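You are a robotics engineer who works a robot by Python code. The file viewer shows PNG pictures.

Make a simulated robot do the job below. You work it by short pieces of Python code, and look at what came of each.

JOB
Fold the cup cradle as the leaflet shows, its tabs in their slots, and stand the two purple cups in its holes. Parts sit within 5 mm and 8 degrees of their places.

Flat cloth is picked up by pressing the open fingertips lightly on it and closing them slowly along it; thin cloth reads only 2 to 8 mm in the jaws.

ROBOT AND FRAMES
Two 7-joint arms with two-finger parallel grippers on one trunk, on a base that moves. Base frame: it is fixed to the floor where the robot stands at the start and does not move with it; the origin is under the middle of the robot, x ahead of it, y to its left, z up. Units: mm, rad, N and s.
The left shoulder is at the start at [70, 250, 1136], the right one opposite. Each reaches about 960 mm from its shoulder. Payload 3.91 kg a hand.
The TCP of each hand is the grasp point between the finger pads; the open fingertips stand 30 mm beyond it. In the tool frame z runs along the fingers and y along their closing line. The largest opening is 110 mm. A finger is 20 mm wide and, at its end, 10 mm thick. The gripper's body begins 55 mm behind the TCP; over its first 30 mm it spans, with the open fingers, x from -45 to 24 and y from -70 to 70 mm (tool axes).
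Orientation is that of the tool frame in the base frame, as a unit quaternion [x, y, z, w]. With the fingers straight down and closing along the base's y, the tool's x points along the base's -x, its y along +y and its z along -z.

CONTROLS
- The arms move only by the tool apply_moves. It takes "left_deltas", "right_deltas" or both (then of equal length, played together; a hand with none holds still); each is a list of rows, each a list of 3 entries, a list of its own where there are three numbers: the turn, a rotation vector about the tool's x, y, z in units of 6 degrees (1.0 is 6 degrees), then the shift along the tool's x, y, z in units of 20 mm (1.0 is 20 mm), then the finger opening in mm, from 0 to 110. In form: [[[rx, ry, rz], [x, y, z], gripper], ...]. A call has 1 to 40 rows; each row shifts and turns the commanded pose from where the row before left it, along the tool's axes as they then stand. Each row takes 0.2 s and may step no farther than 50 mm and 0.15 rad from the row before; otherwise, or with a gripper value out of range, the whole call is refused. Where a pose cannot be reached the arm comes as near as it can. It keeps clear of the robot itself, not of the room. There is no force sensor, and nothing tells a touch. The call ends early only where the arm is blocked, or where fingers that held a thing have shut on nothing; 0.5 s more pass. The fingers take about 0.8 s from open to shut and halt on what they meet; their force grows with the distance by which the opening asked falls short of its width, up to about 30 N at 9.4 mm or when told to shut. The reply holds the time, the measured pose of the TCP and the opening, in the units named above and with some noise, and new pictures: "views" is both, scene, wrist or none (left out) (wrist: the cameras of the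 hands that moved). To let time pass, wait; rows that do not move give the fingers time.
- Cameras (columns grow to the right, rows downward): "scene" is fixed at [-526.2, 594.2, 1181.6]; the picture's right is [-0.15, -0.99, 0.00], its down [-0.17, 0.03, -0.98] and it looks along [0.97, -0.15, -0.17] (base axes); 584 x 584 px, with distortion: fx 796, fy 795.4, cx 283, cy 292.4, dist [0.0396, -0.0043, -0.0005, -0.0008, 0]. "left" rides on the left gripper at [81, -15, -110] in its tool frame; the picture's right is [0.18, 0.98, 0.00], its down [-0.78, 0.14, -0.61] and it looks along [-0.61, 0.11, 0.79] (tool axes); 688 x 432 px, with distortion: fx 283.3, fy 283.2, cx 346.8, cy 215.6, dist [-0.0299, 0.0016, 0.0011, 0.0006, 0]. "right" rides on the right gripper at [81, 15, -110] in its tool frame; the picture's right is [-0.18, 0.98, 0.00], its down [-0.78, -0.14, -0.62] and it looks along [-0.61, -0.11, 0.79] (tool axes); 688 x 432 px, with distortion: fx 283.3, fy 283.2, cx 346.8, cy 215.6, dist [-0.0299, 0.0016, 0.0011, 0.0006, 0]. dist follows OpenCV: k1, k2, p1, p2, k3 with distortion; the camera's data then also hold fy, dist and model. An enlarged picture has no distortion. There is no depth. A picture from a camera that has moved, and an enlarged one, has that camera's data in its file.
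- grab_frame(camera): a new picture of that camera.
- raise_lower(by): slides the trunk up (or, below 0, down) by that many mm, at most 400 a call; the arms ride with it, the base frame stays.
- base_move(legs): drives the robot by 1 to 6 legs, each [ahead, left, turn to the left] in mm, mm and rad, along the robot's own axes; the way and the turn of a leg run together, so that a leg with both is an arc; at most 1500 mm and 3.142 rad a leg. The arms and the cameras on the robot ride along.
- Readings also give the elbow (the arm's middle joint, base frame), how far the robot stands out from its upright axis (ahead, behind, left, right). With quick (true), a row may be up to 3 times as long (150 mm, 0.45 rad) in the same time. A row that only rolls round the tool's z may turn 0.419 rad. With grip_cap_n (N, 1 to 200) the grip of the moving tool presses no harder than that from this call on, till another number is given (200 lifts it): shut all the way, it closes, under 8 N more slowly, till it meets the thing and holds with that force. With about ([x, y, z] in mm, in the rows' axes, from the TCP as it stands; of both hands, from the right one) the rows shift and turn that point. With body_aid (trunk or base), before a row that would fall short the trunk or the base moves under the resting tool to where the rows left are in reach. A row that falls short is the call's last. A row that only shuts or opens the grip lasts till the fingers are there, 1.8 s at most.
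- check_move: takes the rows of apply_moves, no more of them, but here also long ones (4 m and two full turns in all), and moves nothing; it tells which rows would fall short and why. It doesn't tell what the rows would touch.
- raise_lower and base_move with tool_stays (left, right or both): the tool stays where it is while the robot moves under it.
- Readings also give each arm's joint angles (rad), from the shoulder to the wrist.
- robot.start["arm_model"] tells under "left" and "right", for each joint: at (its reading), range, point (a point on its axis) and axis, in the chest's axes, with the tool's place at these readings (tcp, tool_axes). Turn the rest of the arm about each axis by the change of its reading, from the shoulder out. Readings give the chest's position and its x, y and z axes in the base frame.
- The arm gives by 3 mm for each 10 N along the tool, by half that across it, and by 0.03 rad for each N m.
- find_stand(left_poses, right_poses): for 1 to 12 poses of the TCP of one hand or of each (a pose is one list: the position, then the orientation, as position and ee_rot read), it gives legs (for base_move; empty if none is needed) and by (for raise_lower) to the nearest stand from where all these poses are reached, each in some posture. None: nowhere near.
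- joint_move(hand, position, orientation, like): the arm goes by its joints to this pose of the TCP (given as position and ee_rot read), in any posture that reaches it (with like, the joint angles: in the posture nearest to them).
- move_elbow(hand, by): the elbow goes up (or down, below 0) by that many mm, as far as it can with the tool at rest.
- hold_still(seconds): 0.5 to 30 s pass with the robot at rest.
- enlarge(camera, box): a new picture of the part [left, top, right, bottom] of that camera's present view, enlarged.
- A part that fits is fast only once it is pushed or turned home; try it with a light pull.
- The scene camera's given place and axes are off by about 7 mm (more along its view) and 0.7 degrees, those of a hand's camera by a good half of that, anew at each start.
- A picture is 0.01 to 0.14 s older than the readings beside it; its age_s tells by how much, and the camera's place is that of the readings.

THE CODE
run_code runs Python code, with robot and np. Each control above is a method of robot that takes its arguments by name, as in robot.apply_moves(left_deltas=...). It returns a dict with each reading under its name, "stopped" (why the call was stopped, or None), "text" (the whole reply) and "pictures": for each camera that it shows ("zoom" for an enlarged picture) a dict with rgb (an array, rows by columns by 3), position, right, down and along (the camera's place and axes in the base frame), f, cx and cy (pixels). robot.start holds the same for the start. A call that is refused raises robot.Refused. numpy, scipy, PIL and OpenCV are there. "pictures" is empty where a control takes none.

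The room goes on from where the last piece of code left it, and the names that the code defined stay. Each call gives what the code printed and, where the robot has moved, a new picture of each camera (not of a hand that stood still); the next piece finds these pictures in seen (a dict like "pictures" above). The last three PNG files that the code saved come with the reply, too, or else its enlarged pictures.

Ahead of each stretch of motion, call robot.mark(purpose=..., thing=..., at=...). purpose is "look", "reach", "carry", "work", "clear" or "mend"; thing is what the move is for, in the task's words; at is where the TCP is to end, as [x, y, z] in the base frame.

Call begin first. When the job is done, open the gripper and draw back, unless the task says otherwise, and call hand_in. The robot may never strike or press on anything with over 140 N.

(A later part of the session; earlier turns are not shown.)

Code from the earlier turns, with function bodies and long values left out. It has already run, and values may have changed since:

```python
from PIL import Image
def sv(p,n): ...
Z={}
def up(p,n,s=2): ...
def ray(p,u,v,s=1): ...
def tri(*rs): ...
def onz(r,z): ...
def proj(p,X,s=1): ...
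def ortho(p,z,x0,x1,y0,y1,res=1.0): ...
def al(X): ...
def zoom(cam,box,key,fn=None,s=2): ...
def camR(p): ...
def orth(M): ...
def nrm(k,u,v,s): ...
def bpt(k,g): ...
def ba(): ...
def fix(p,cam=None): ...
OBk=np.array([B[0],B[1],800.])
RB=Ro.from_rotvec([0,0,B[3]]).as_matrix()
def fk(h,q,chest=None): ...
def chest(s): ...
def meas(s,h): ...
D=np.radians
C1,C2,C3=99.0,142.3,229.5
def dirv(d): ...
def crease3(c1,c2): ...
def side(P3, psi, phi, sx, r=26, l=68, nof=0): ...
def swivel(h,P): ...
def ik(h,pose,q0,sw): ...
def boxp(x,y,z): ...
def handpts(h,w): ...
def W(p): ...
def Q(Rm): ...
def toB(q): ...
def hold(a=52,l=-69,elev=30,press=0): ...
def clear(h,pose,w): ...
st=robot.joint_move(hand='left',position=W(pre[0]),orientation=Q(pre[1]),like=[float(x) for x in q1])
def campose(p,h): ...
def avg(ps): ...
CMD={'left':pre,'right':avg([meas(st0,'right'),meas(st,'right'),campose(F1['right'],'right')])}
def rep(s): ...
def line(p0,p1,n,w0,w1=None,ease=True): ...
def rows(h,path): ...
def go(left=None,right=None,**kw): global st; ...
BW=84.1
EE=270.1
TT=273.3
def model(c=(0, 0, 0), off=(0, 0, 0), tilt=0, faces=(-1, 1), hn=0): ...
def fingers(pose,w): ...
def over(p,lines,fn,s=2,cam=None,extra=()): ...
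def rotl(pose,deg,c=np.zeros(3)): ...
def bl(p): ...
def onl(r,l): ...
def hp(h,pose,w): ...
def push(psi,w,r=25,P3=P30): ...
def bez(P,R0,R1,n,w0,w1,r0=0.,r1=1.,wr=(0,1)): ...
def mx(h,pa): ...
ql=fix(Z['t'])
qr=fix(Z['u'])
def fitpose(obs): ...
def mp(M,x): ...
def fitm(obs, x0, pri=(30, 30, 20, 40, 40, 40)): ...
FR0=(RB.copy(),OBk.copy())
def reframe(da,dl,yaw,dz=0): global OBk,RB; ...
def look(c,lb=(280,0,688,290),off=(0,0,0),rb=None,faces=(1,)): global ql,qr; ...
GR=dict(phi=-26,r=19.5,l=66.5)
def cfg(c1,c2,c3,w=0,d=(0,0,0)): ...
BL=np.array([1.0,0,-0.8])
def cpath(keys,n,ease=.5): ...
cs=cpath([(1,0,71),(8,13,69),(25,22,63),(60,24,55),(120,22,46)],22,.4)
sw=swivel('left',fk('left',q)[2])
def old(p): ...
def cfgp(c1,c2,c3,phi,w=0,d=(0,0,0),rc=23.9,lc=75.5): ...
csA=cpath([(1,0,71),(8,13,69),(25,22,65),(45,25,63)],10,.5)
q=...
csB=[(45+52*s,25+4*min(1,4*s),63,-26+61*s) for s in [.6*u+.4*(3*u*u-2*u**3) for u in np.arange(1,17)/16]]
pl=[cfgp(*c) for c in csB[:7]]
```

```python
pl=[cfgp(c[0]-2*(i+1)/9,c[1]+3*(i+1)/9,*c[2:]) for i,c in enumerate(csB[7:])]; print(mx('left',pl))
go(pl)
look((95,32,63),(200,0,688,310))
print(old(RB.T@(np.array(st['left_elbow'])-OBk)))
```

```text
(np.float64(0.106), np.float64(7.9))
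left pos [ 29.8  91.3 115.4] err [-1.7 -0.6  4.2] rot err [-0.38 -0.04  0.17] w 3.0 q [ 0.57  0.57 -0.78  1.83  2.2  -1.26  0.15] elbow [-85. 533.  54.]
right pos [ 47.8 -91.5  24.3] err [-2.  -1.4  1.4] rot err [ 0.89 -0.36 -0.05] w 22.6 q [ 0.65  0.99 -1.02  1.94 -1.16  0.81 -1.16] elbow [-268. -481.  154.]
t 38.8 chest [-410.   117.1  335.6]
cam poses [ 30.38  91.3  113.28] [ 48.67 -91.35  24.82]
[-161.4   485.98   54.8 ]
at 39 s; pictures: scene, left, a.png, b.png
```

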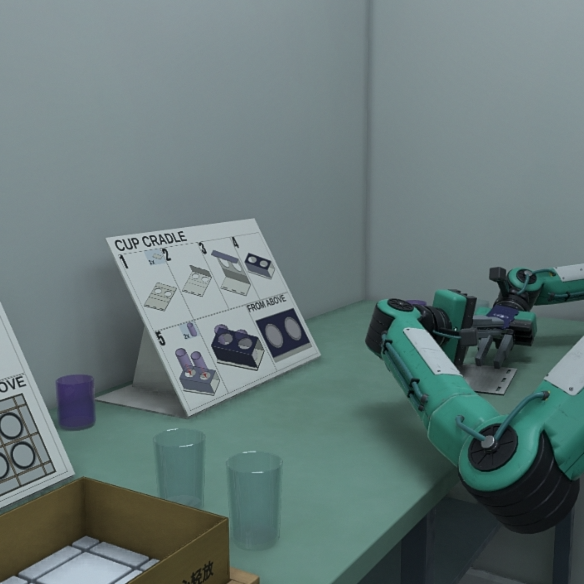

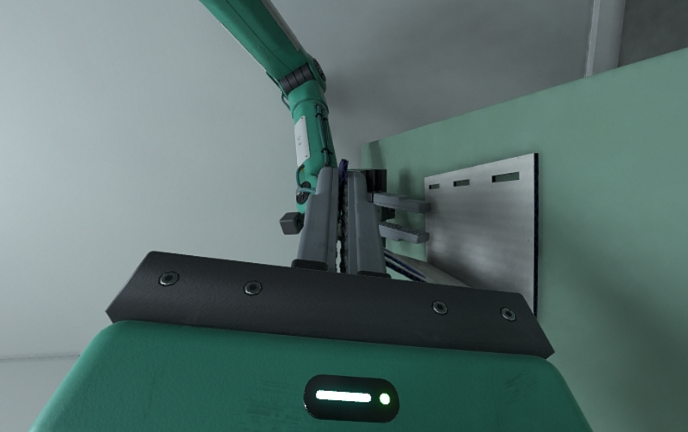

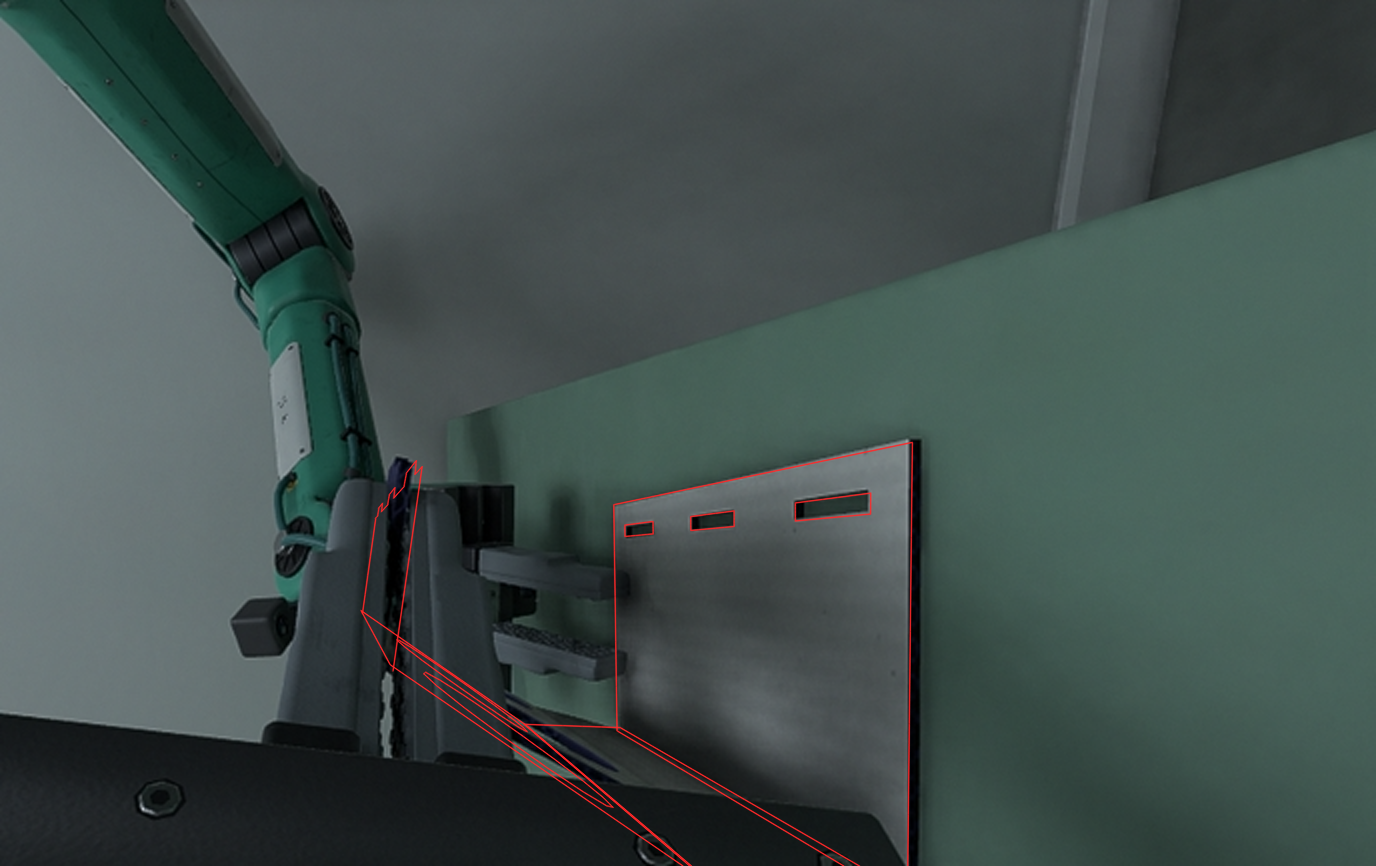

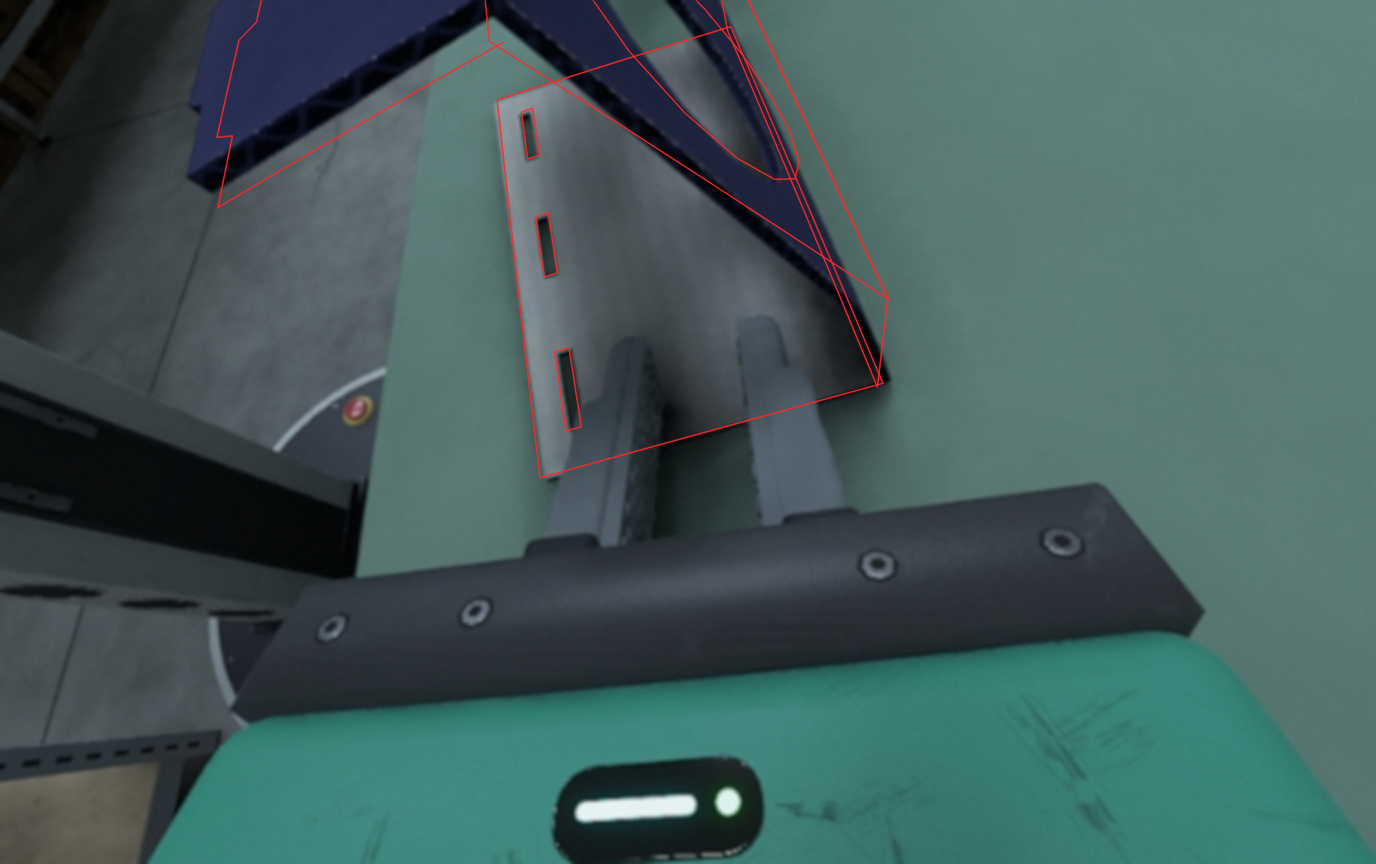

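```python
baseobs=lambda q:[(q,(494,102),(0,BW,1)),(q,(546,480),(0,-BW,1)),(q,(520,113),(9.4,72,1)),(q,(557,276),(14.1,-13.9,1)),(q,(557,352),(9.4,-44.2,1)),(q,(830,399),(0,-BW,1),(90,-BW,1))]
obs=baseobs(qr)+[(qr,(493,17),(C3-.9,-BW,1)),(qr,(212,193),(EE,-BW,1)),(qr,(700,185),(150,-BW,1),(220,-BW,1)),(qr,(800,267),(150,-BW,1),(220,-BW,1)),(qr,(186,178),(EE,-BW,-1)),(qr,(187,105),(TT,-69.2,-1))]
xf=fitm(obs,np.array([0,0,0,100,25,65.]))
for k,uv in dict(cr3=(493,17),tip=(212,193),tipo=(186,178),cr2=(845,303),m=(700,185),cr1=(880,383)).items(): print(k,onl(ray(qr,*uv,2),-BW))
def grasp(x):
    pm=avg([meas(st,'left'),campose(Z['t'],'left')]); tip=pm[0]+30*pm[1][:,2]; psi=sum(x[3:6]); P3=mp([(C3,70,0)],x)[0]; d=tip-P3
    print('psi',psi,'r',d@dirv(psi),'n',d@dirv(psi+90),'l',d[1]+70)
grasp(xf)
zoom('right',[70,0,500,270],'u2','b.png');over(Z['u2'],model(xf[3:],xf[:3],faces=(1,)),'b.png')
zoom('left',[290,130,440,225],'t2','a.png');over(Z['t2'],model(xf[3:],xf[:3],faces=(1,)),'a.png')
zoom('scene',[420,270,560,410],'s','c.png');over(Z['s'],model(xf[3:],xf[:3],faces=(1,)),'c.png')
```

```text
fit [  0.01  -0.43   0.6  104.87  16.14  69.92] sd [0.82 0.79 0.3  1.04 1.32 0.55] cam [-0.    0.    1.12]
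  res px [ 2.  1. -2. -1.  0.  2.  2. -1.  0.  2. -2.  0. -1. -1.  1.  0.  0. -0. -1.  0.  2.]
cr3 [ 43.1  -84.1  115.27]
tip [  4.09 -84.1  107.55]
tipo [  3.37 -84.1  110.13]
cr2 [ 84.65 -84.1   46.77]
m [ 60.1 -84.1  87. ]
cr1 [ 98.27 -84.1    3.05]
psi 190.9394811331714 r 29.710373779354445 n 0.8295871845352468 l 66.6708361049668
at 39 s; pictures: b.png, a.png, c.png
```

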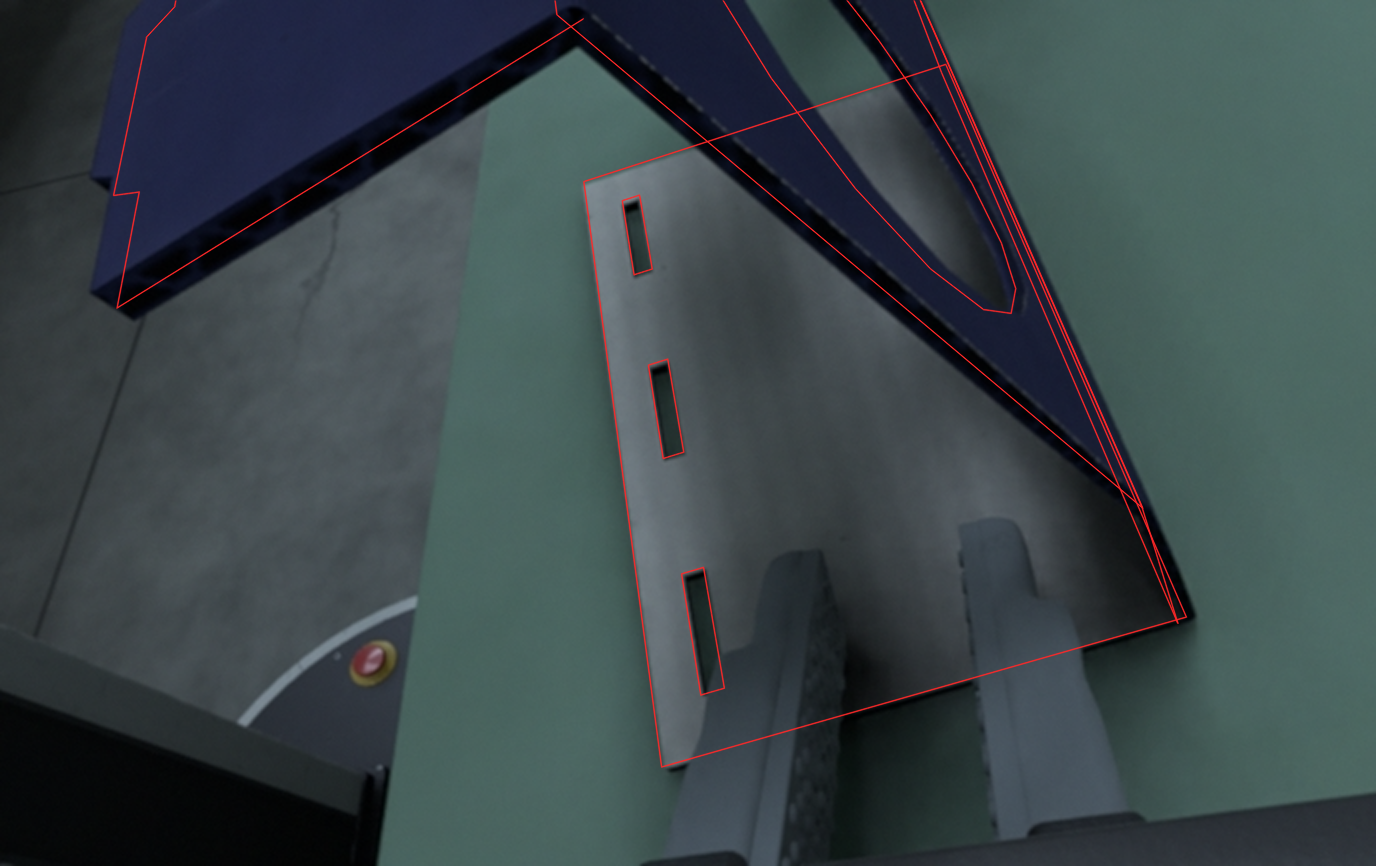

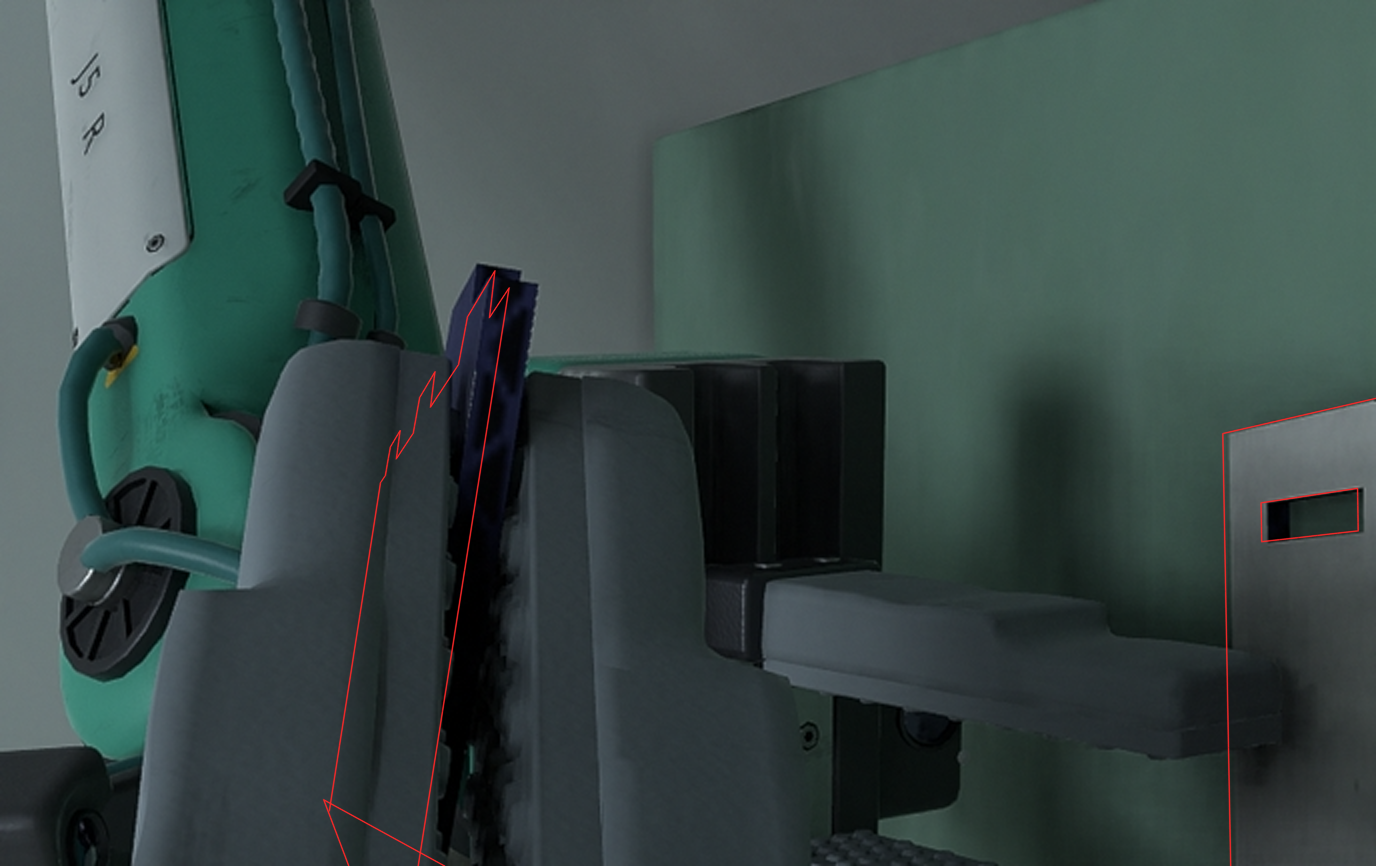

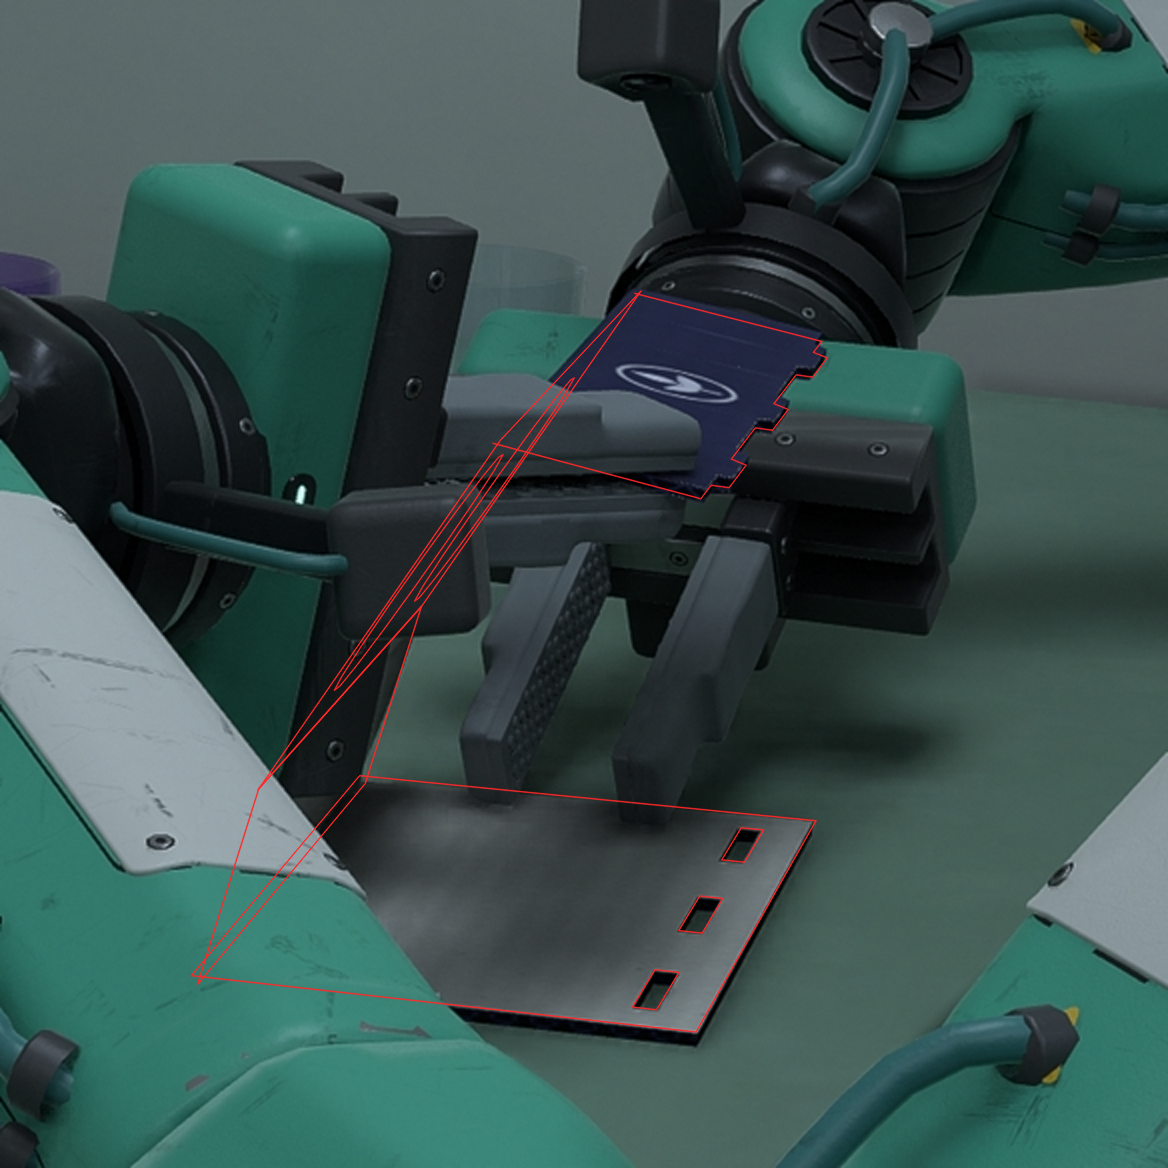

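```python
reframe(0,-0.4,0.6)
BL=np.array([1.3,0,-1.5]); GR=dict(phi=35,r=29.7,l=67)
cs=cpath([(102,21,67),(119,29,66),(109,54,75),(95,76,88),(90,85,94)],17,.6)
pl=[cfg(*c) for c in cs]; print(mx('left',pl)); print(CMD['left'][0])
for c,p in zip(cs,pl): print(c.round(),p[0].round(1),clear('left',p,3),mp([(TT,0,0)],[0,0,0,*c])[0].round(1))
print(robot.check_move(left_deltas=rows('left',pl))['text'])
robot.mark(purpose='work',thing='cup cradle',at=W(pl[-1][0]))
go(pl,grip_cap_n=25)
look((90,85,94),(260,100,490,245),rb=(200,30,500,260))
zoom('scene',[420,300,540,420],'s','c.png')
```

```text
(np.float64(0.119), np.float64(11.2))
[ 32.47  91.95 111.17]
[105.  21.  67.] [ 25.4  91.6 109.2] tip 92.3 body 56.3 leaf 198 l 111..295 [ -6.4   0.  103.7]
[109.  22.  66.] [ 17.7  91.6 103.4] tip 84.9 body 52.4 leaf 208 l 111..295 [-13.6   0.   95.7]
[113.  23.  66.] [ 9.4 91.6 95.8] tip 75.7 body 47.5 leaf 219 l 111..295 [-20.9   0.   85.6]
[116.  25.  66.] [ 2.  91.6 87.5] tip 65.6 body 42.3 leaf 231 l 111..295 [-27.2   0.   74.6]
[119.  27.  66.] [-3.4 91.6 79.9] tip 56.7 body 37.9 leaf 242 l 111..295 [-31.2   0.   64.8]
[119.  31.  66.] [-5.8 91.6 74.9] tip 50.8 body 35.5 leaf 249 l 111..295 [-32.6   0.   58.2]
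[117.  36.  68.] [-6.7 91.6 69.8] tip 44.5 body 34.2 leaf 259 l 111..295 [-31.8   0.   50.9]
[114.  43.  70.] [-6.4 91.6 64.2] tip 37.8 body 34.1 leaf 272 l 111..295 [-29.    0.   42.7]
[111.  50.  73.] [-5.  91.6 58.8] tip 31.5 body 34.8 leaf 280 l 111..295 [-24.7   0.   35. ]
[108.  56.  76.] [-3.1 91.6 54.3] tip 26.6 body 36.0 leaf 283 l 111..295 [-20.1   0.   28.7]
[104.  62.  79.] [-0.4 91.6 51.2] tip 23.3 body 35.4 leaf 282 l 111..295 [-14.7   0.   24.2]
[101.  67.  82.] [ 2.8 91.6 48.7] tip 21.0 body 32.2 leaf 280 l 111..295 [-9.   0.  20.7]
[97. 72. 86.] [ 5.8 91.6 46.4] tip 19.0 body 29.3 leaf 278 l 111..295 [-3.4  0.  17.7]
[95. 77. 88.] [ 8.4 91.6 44. ] tip 16.9 body 26.4 leaf 277 l 111..295 [ 1.4  0.  14.7]
[93. 80. 91.] [10.4 91.6 41.6] tip 15.1 body 23.7 leaf 276 l 111..295 [ 5.6  0.  12. ]
[91. 83. 93.] [12.  91.6 39.7] tip 13.7 body 21.6 leaf 276 l 111..295 [8.9 0.  9.9]
[90. 85. 94.] [13.2 91.6 38.3] tip 12.7 body 20.1 leaf 275 l 111..295 [11.4  0.   8.5]
every row is in reach
left pos [11.6 91.8 37.9] err [-1.6  0.3 -0.4] rot err [-0.1   0.24 -0.6 ] w 2.1 q [ 0.49  0.71 -0.9   2.19  1.21 -0.93 -0.4 ] elbow [-114.  584.   65.]
right pos [ 47.  -91.9  24.3] err [-1.8 -1.7  1.4] rot err [ 0.88 -0.37 -0.05] w 22.6 q [ 0.65  0.99 -1.02  1.94 -1.16  0.81 -1.16] elbow [-273. -477.  154.]
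t 42.9 chest [-408.5  121.5  335.4]
cam poses [12.88 91.76 39.89] [ 47.91 -91.82  24.87]
at 43 s; pictures: scene, left, a.png, b.png, c.png
```

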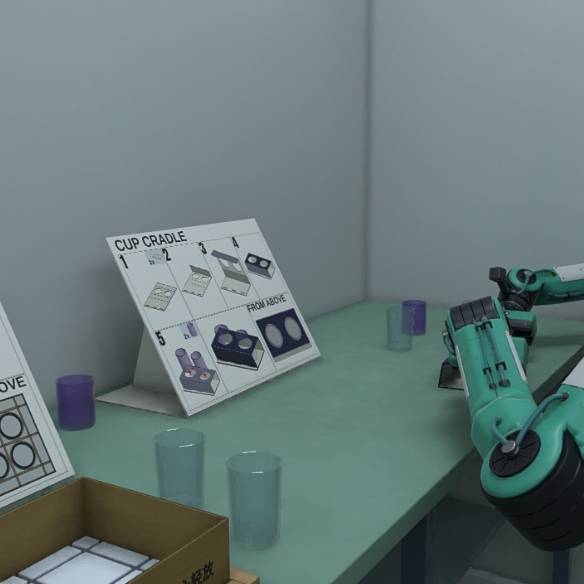

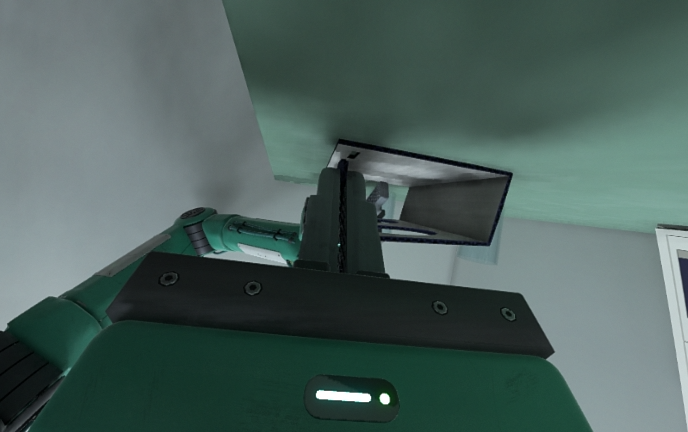

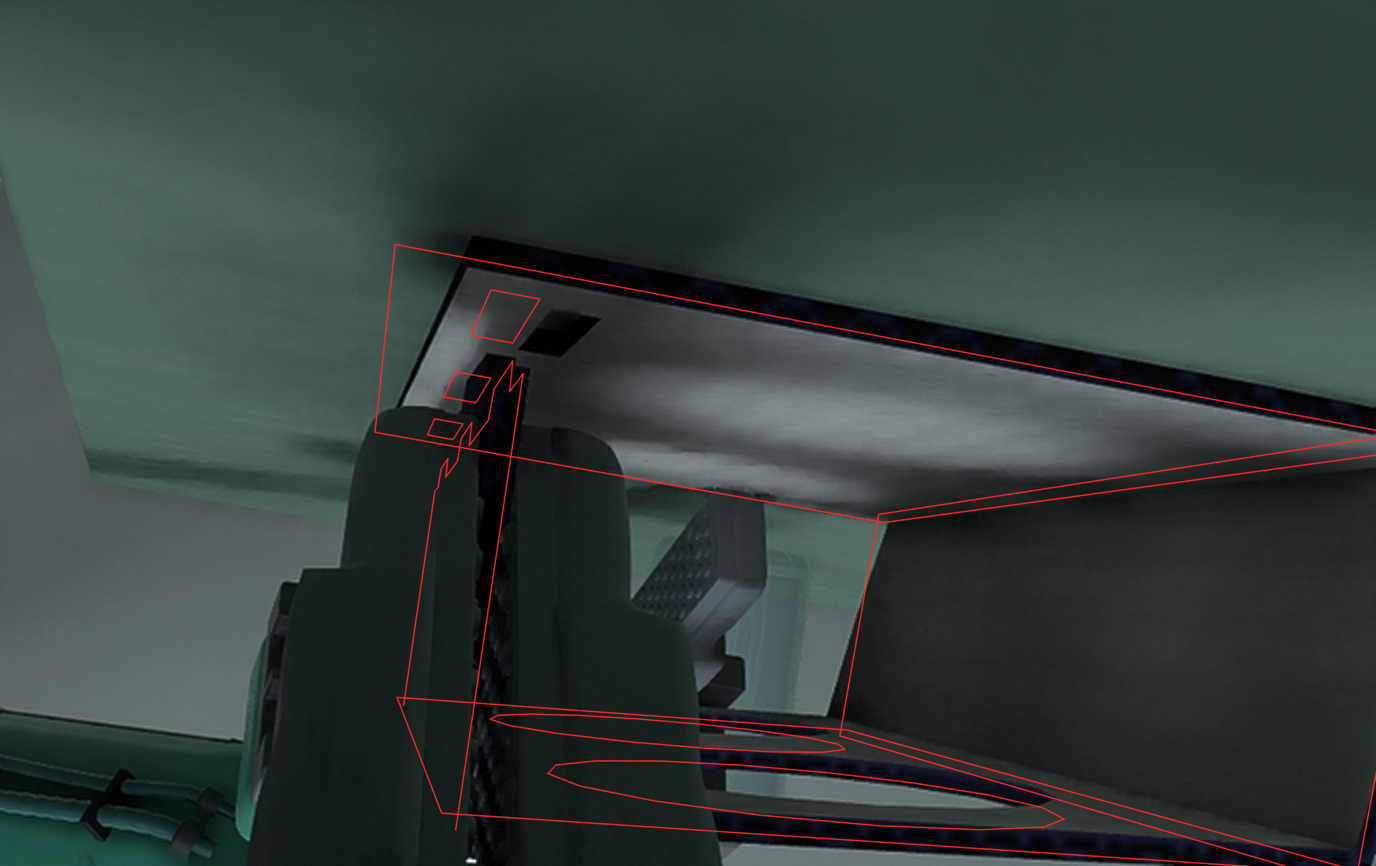

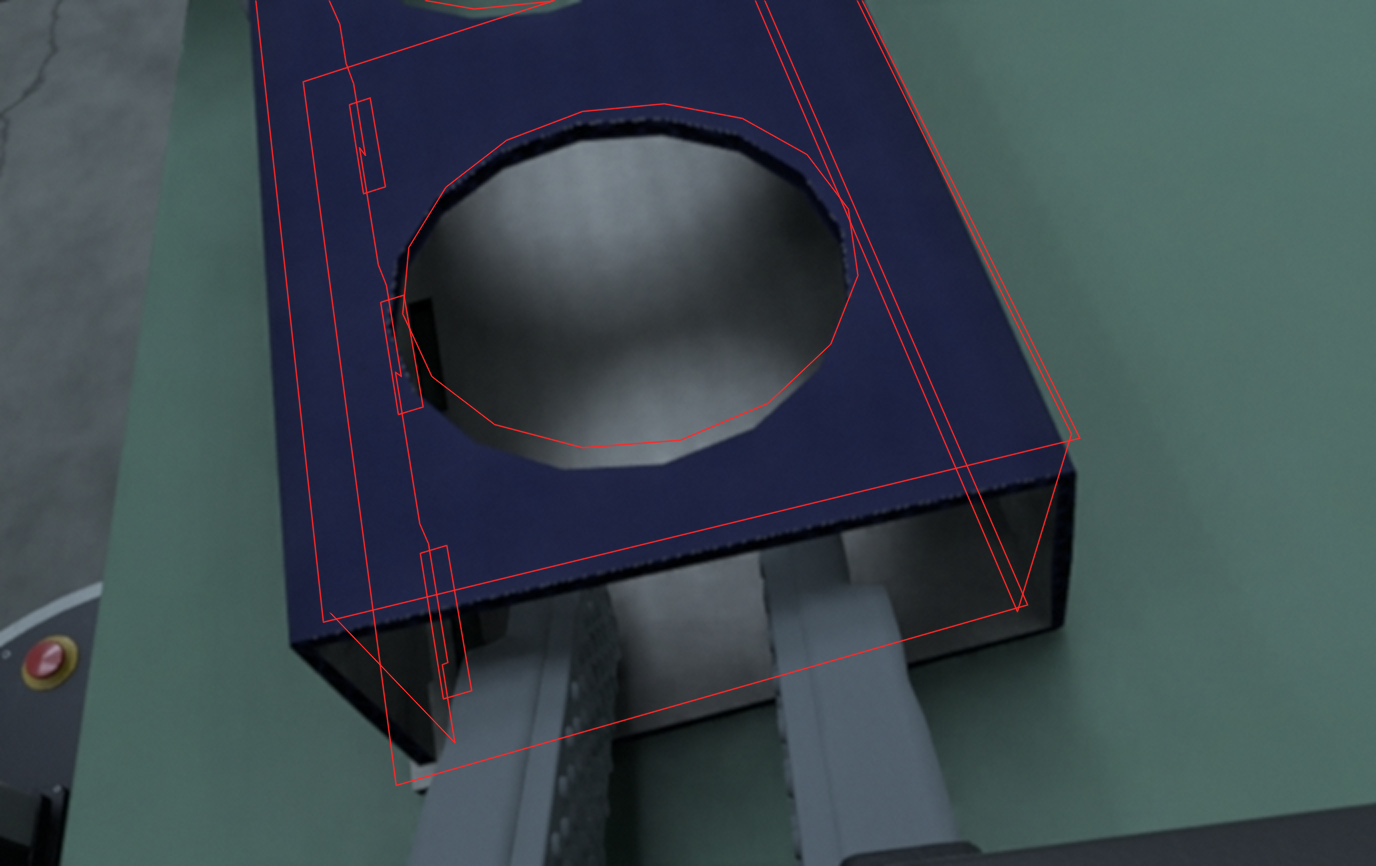

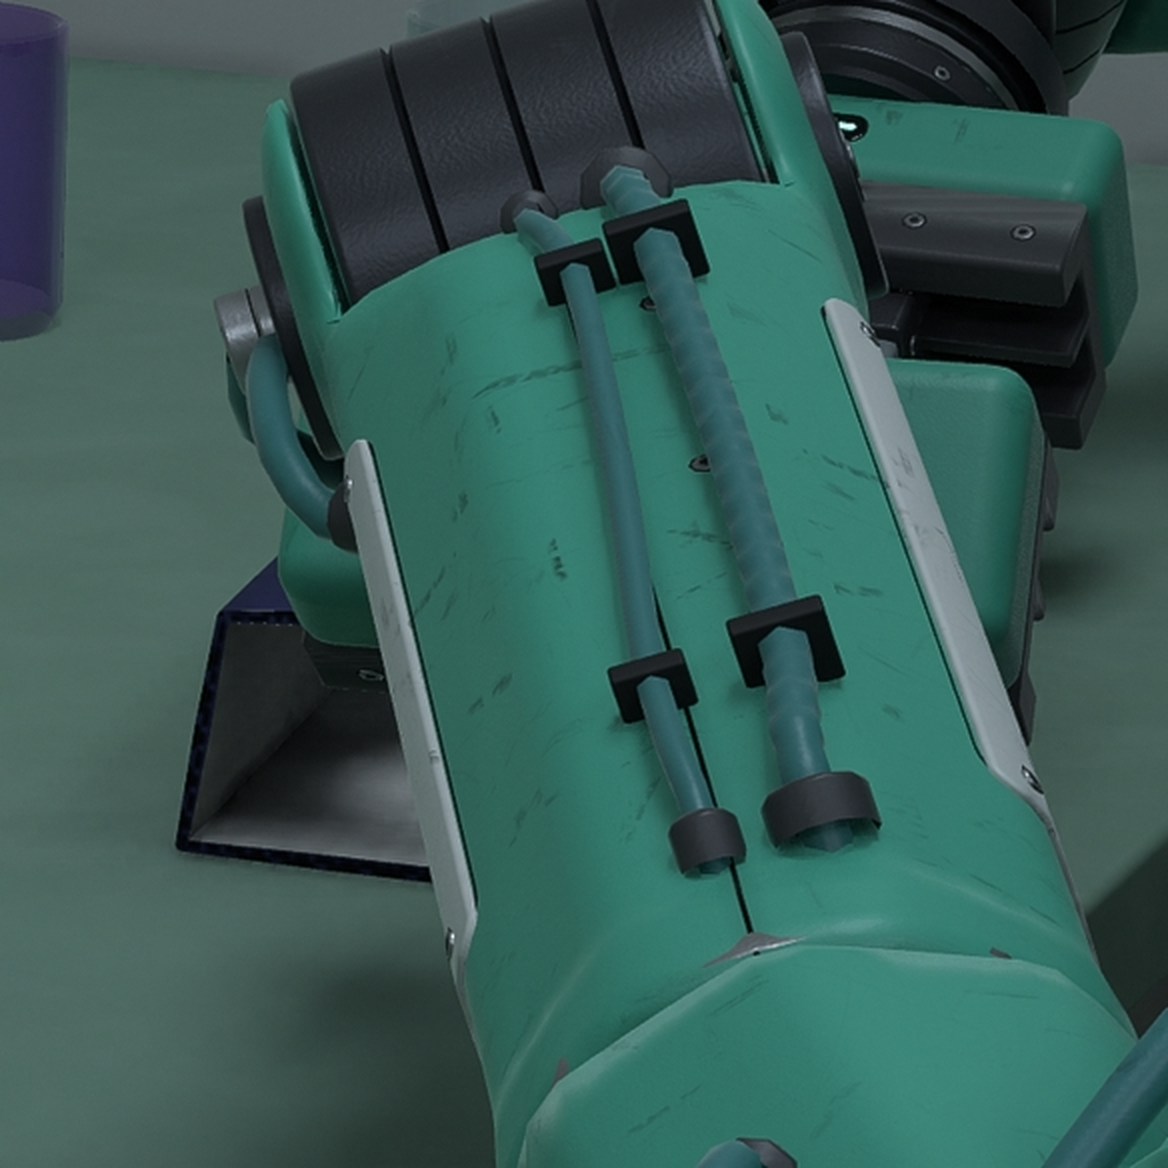

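```python
obs=[(ql,(467,267),(0,BW,1)),(ql,(549,309),(9.4,72,1)),(ql,(602,318),(14.1,72,1)),(ql,(518,350),(9.4,44.2,1)),(ql,(561,358),(14.1,44.2,1)),(ql,(403,405),(0,BW,1),(0,-BW,1)),(ql,(1370,435),(0,BW,1),(90,BW,1)),
 (ql,(888,523),(C1-1.35,-BW,1)),(ql,(828,716),(C2-1.35,-BW,1)),(ql,(486,353),(TT,69.2,-1)),(ql,(514,357),(TT,69.2,1)),(ql,(530,369),(EE,BW,1)),
 (qr,(412,791),(0,-BW,1)),(qr,(1052,622),(C1-1.35,-BW,1)),(qr,(431,298),(14.1,13.9,1)),(qr,(315,652),(C3-1.35,-BW,1)),(qr,(1060,484),(C2+1.2,-BW,1)),(qr,(421,767),(EE,-BW,-1)),(qr,(620,738),(0,-BW,1),(90,-BW,1))]
xf=fitm(obs,np.array([5,-2,0,97,78,94.]))
grasp(xf)
print('tabs rel. base',mp([(TT,58,0)],[0,0,0,*xf[3:]]))
print('slot',onl(ray(ql,575.5,313.5,2),70),'tab',onl(ray(ql,500,355,2),67.2))
zoom('left',[290,125,405,197],'t2','a.png')
im=Z['t2']['rgb']; Image.fromarray((255*(im/255.)**.55).astype(np.uint8)[::-1,::-1]).resize((1376,866),Image.LANCZOS).save('a.png')
```

```text
fit [ 4.84 -2.37 -1.1  97.84 77.5  93.63] sd [0.53 0.74 0.13 0.41 0.45 0.45] cam [-0.1  -0.1  -0.19  0.1   0.1  -0.32]
  res px [ 0. -2.  4. -1. -2. -1.  1. -1. -1. -1. -3.  5. -1.  3. -5.  7.  1. -1.  0. -0. -2.  1.  4.  3. -2.  3. -1. -2.  1. -4. -1. -7.  1.  3.  1.]
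psi 268.97375724594815 r 29.622309141952837 n -0.1827683154538854 l 69.70777452645446
tabs rel. base [[ 5.4  58.    7.54]]
slot [17.92 70.    3.08] tab [11.58 67.2   7.84]
at 43 s; pictures: a.png
```

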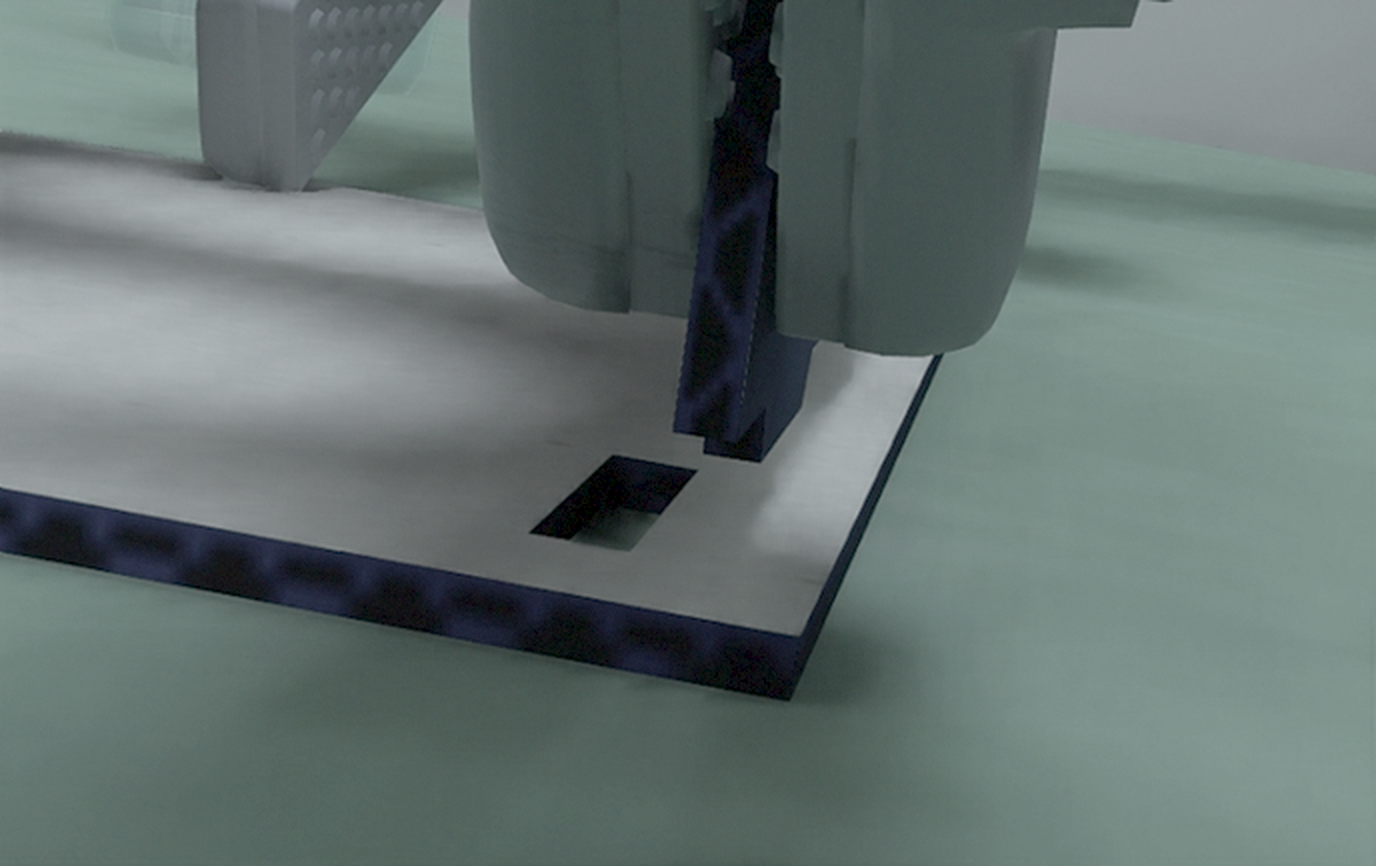

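```python
reframe(*xf[:3])
p0=CMD['left']; tabp=np.array([5.4,0,7.5]); p1=rotl(p0,1.0,tabp); p1=(p1[0]+[6.3,0,-2.8],p1[1])
robot.mark(purpose='work',thing='cup cradle tabs',at=W(p1[0]))
go(line(p0,p1,3,0))
def tablook():
    global ql
    zoom('left',[290,125,405,197],'t2','a.png'); ql=fix(Z['t2'])
    im=Z['t2']['rgb']; Image.fromarray((255*(im/255.)**.55).astype(np.uint8)[::-1,::-1]).resize((1376,866),Image.LANCZOS).save('a.png'); print(campose(Z['t2'],'left')[0])
def fl(u,v,l): return onl(ray(ql,1375-u,865-v,2),l)
tablook()
```

```text
left pos [12.  93.9 35. ] err [-0.4 -0.2 -0.5] rot err [-0.04  0.18 -0.58] w 2.1 q [ 0.5   0.71 -0.91  2.18  1.21 -0.93 -0.42] elbow [-132.  582.   67.]
right pos [ 43.8 -88.8  24.3] err [-1.8 -1.8  1.4] rot err [ 0.89 -0.36 -0.05] w 22.6 q [ 0.65  0.99 -1.02  1.94 -1.16  0.81 -1.16] elbow [-269. -480.  154.]
t 43.9 chest [-415.6  116.3  334.7]
[13.89 93.69 35.65]
at 44 s; pictures: scene, left, a.png
```

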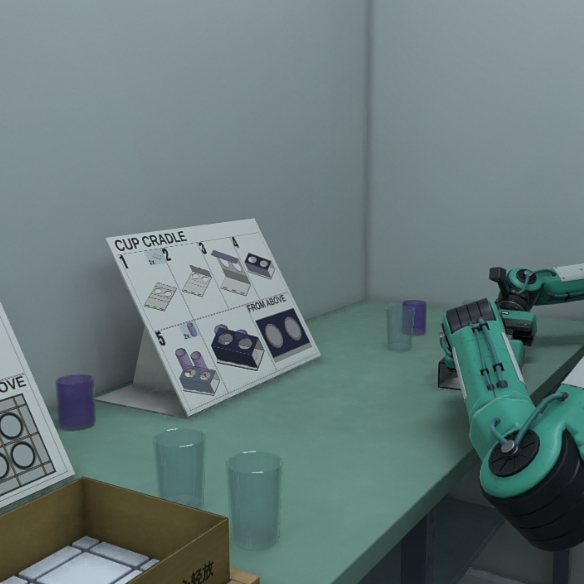

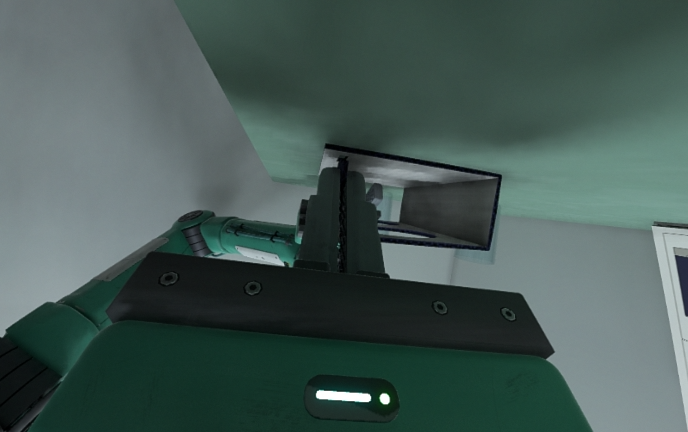

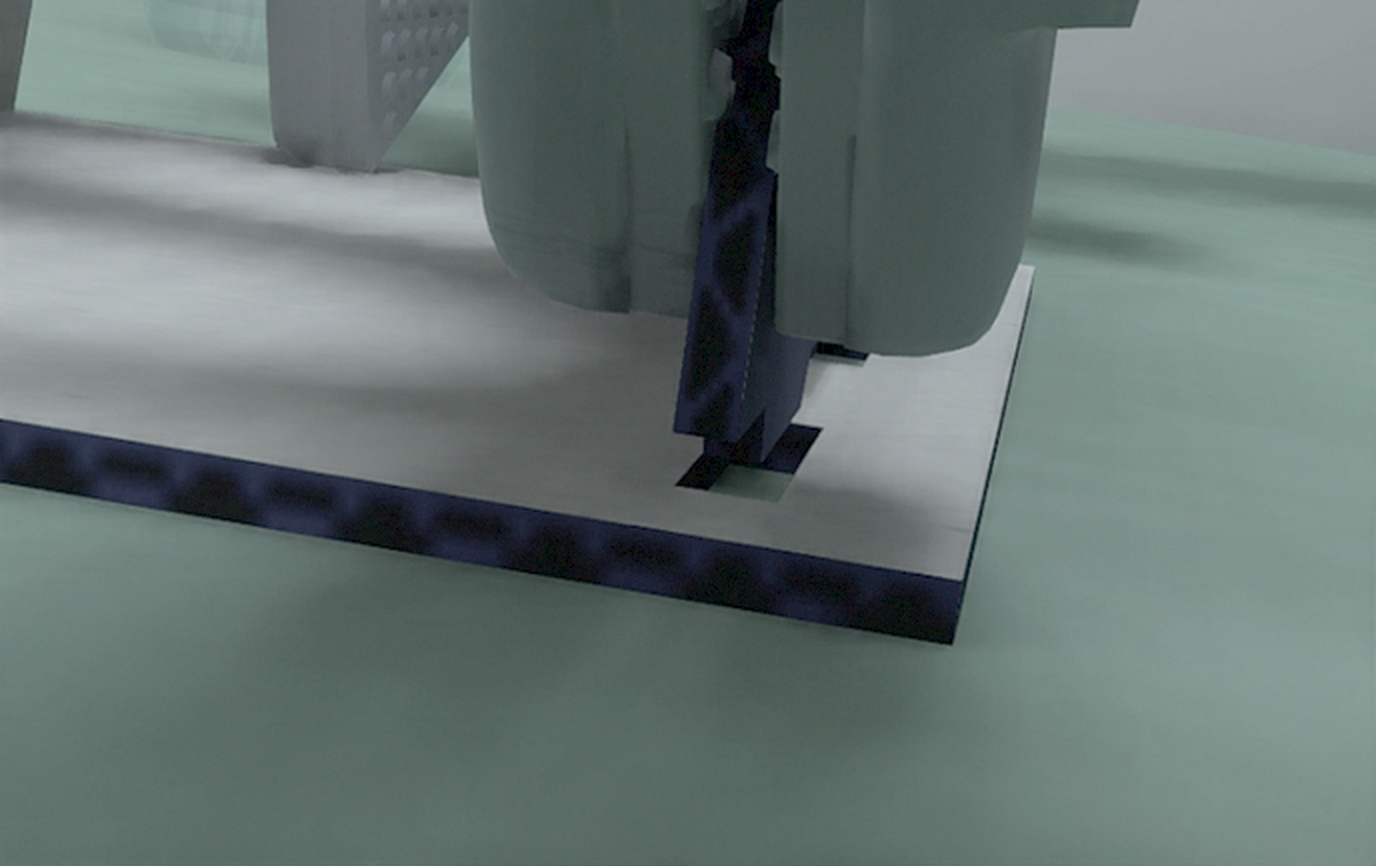

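```python
s_=fl(728,494,72);t_=fl(733,458,69.2);print(s_,t_)
p0=CMD['left']; da=s_[0]-t_[0]; dz=t_[2]-s_[2]
pl=[(p0[0]+[da,0,-d],p0[1],0) for d in (1,dz+1.2,dz+2.7,dz+4,dz+5,dz+5)]
robot.mark(purpose='work',thing='cup cradle tabs',at=W(pl[-1][0]))
go(pl); tablook()
zoom('right',(200,30,500,260),'u','b.png')
```

```text
[13.41 72.    2.38] [13.64 69.2   3.66]
left pos [11.4 93.9 30.9] err [-0.7 -0.2  1.7] rot err [-0.06 -0.26 -0.64] w 2.1 q [ 0.49  0.71 -0.91  2.17  1.2  -0.92 -0.43] elbow [-131.  584.   63.]
right pos [ 43.6 -88.6  24.3] err [-2.1 -1.6  1.4] rot err [ 0.89 -0.36 -0.05] w 22.5 q [ 0.65  0.99 -1.02  1.94 -1.16  0.81 -1.16] elbow [-269. -480.  154.]
t 45.2 chest [-415.7  116.   335.1]
[11.89 94.23 33.54]
at 45 s; pictures: scene, left, a.png, b.png
```

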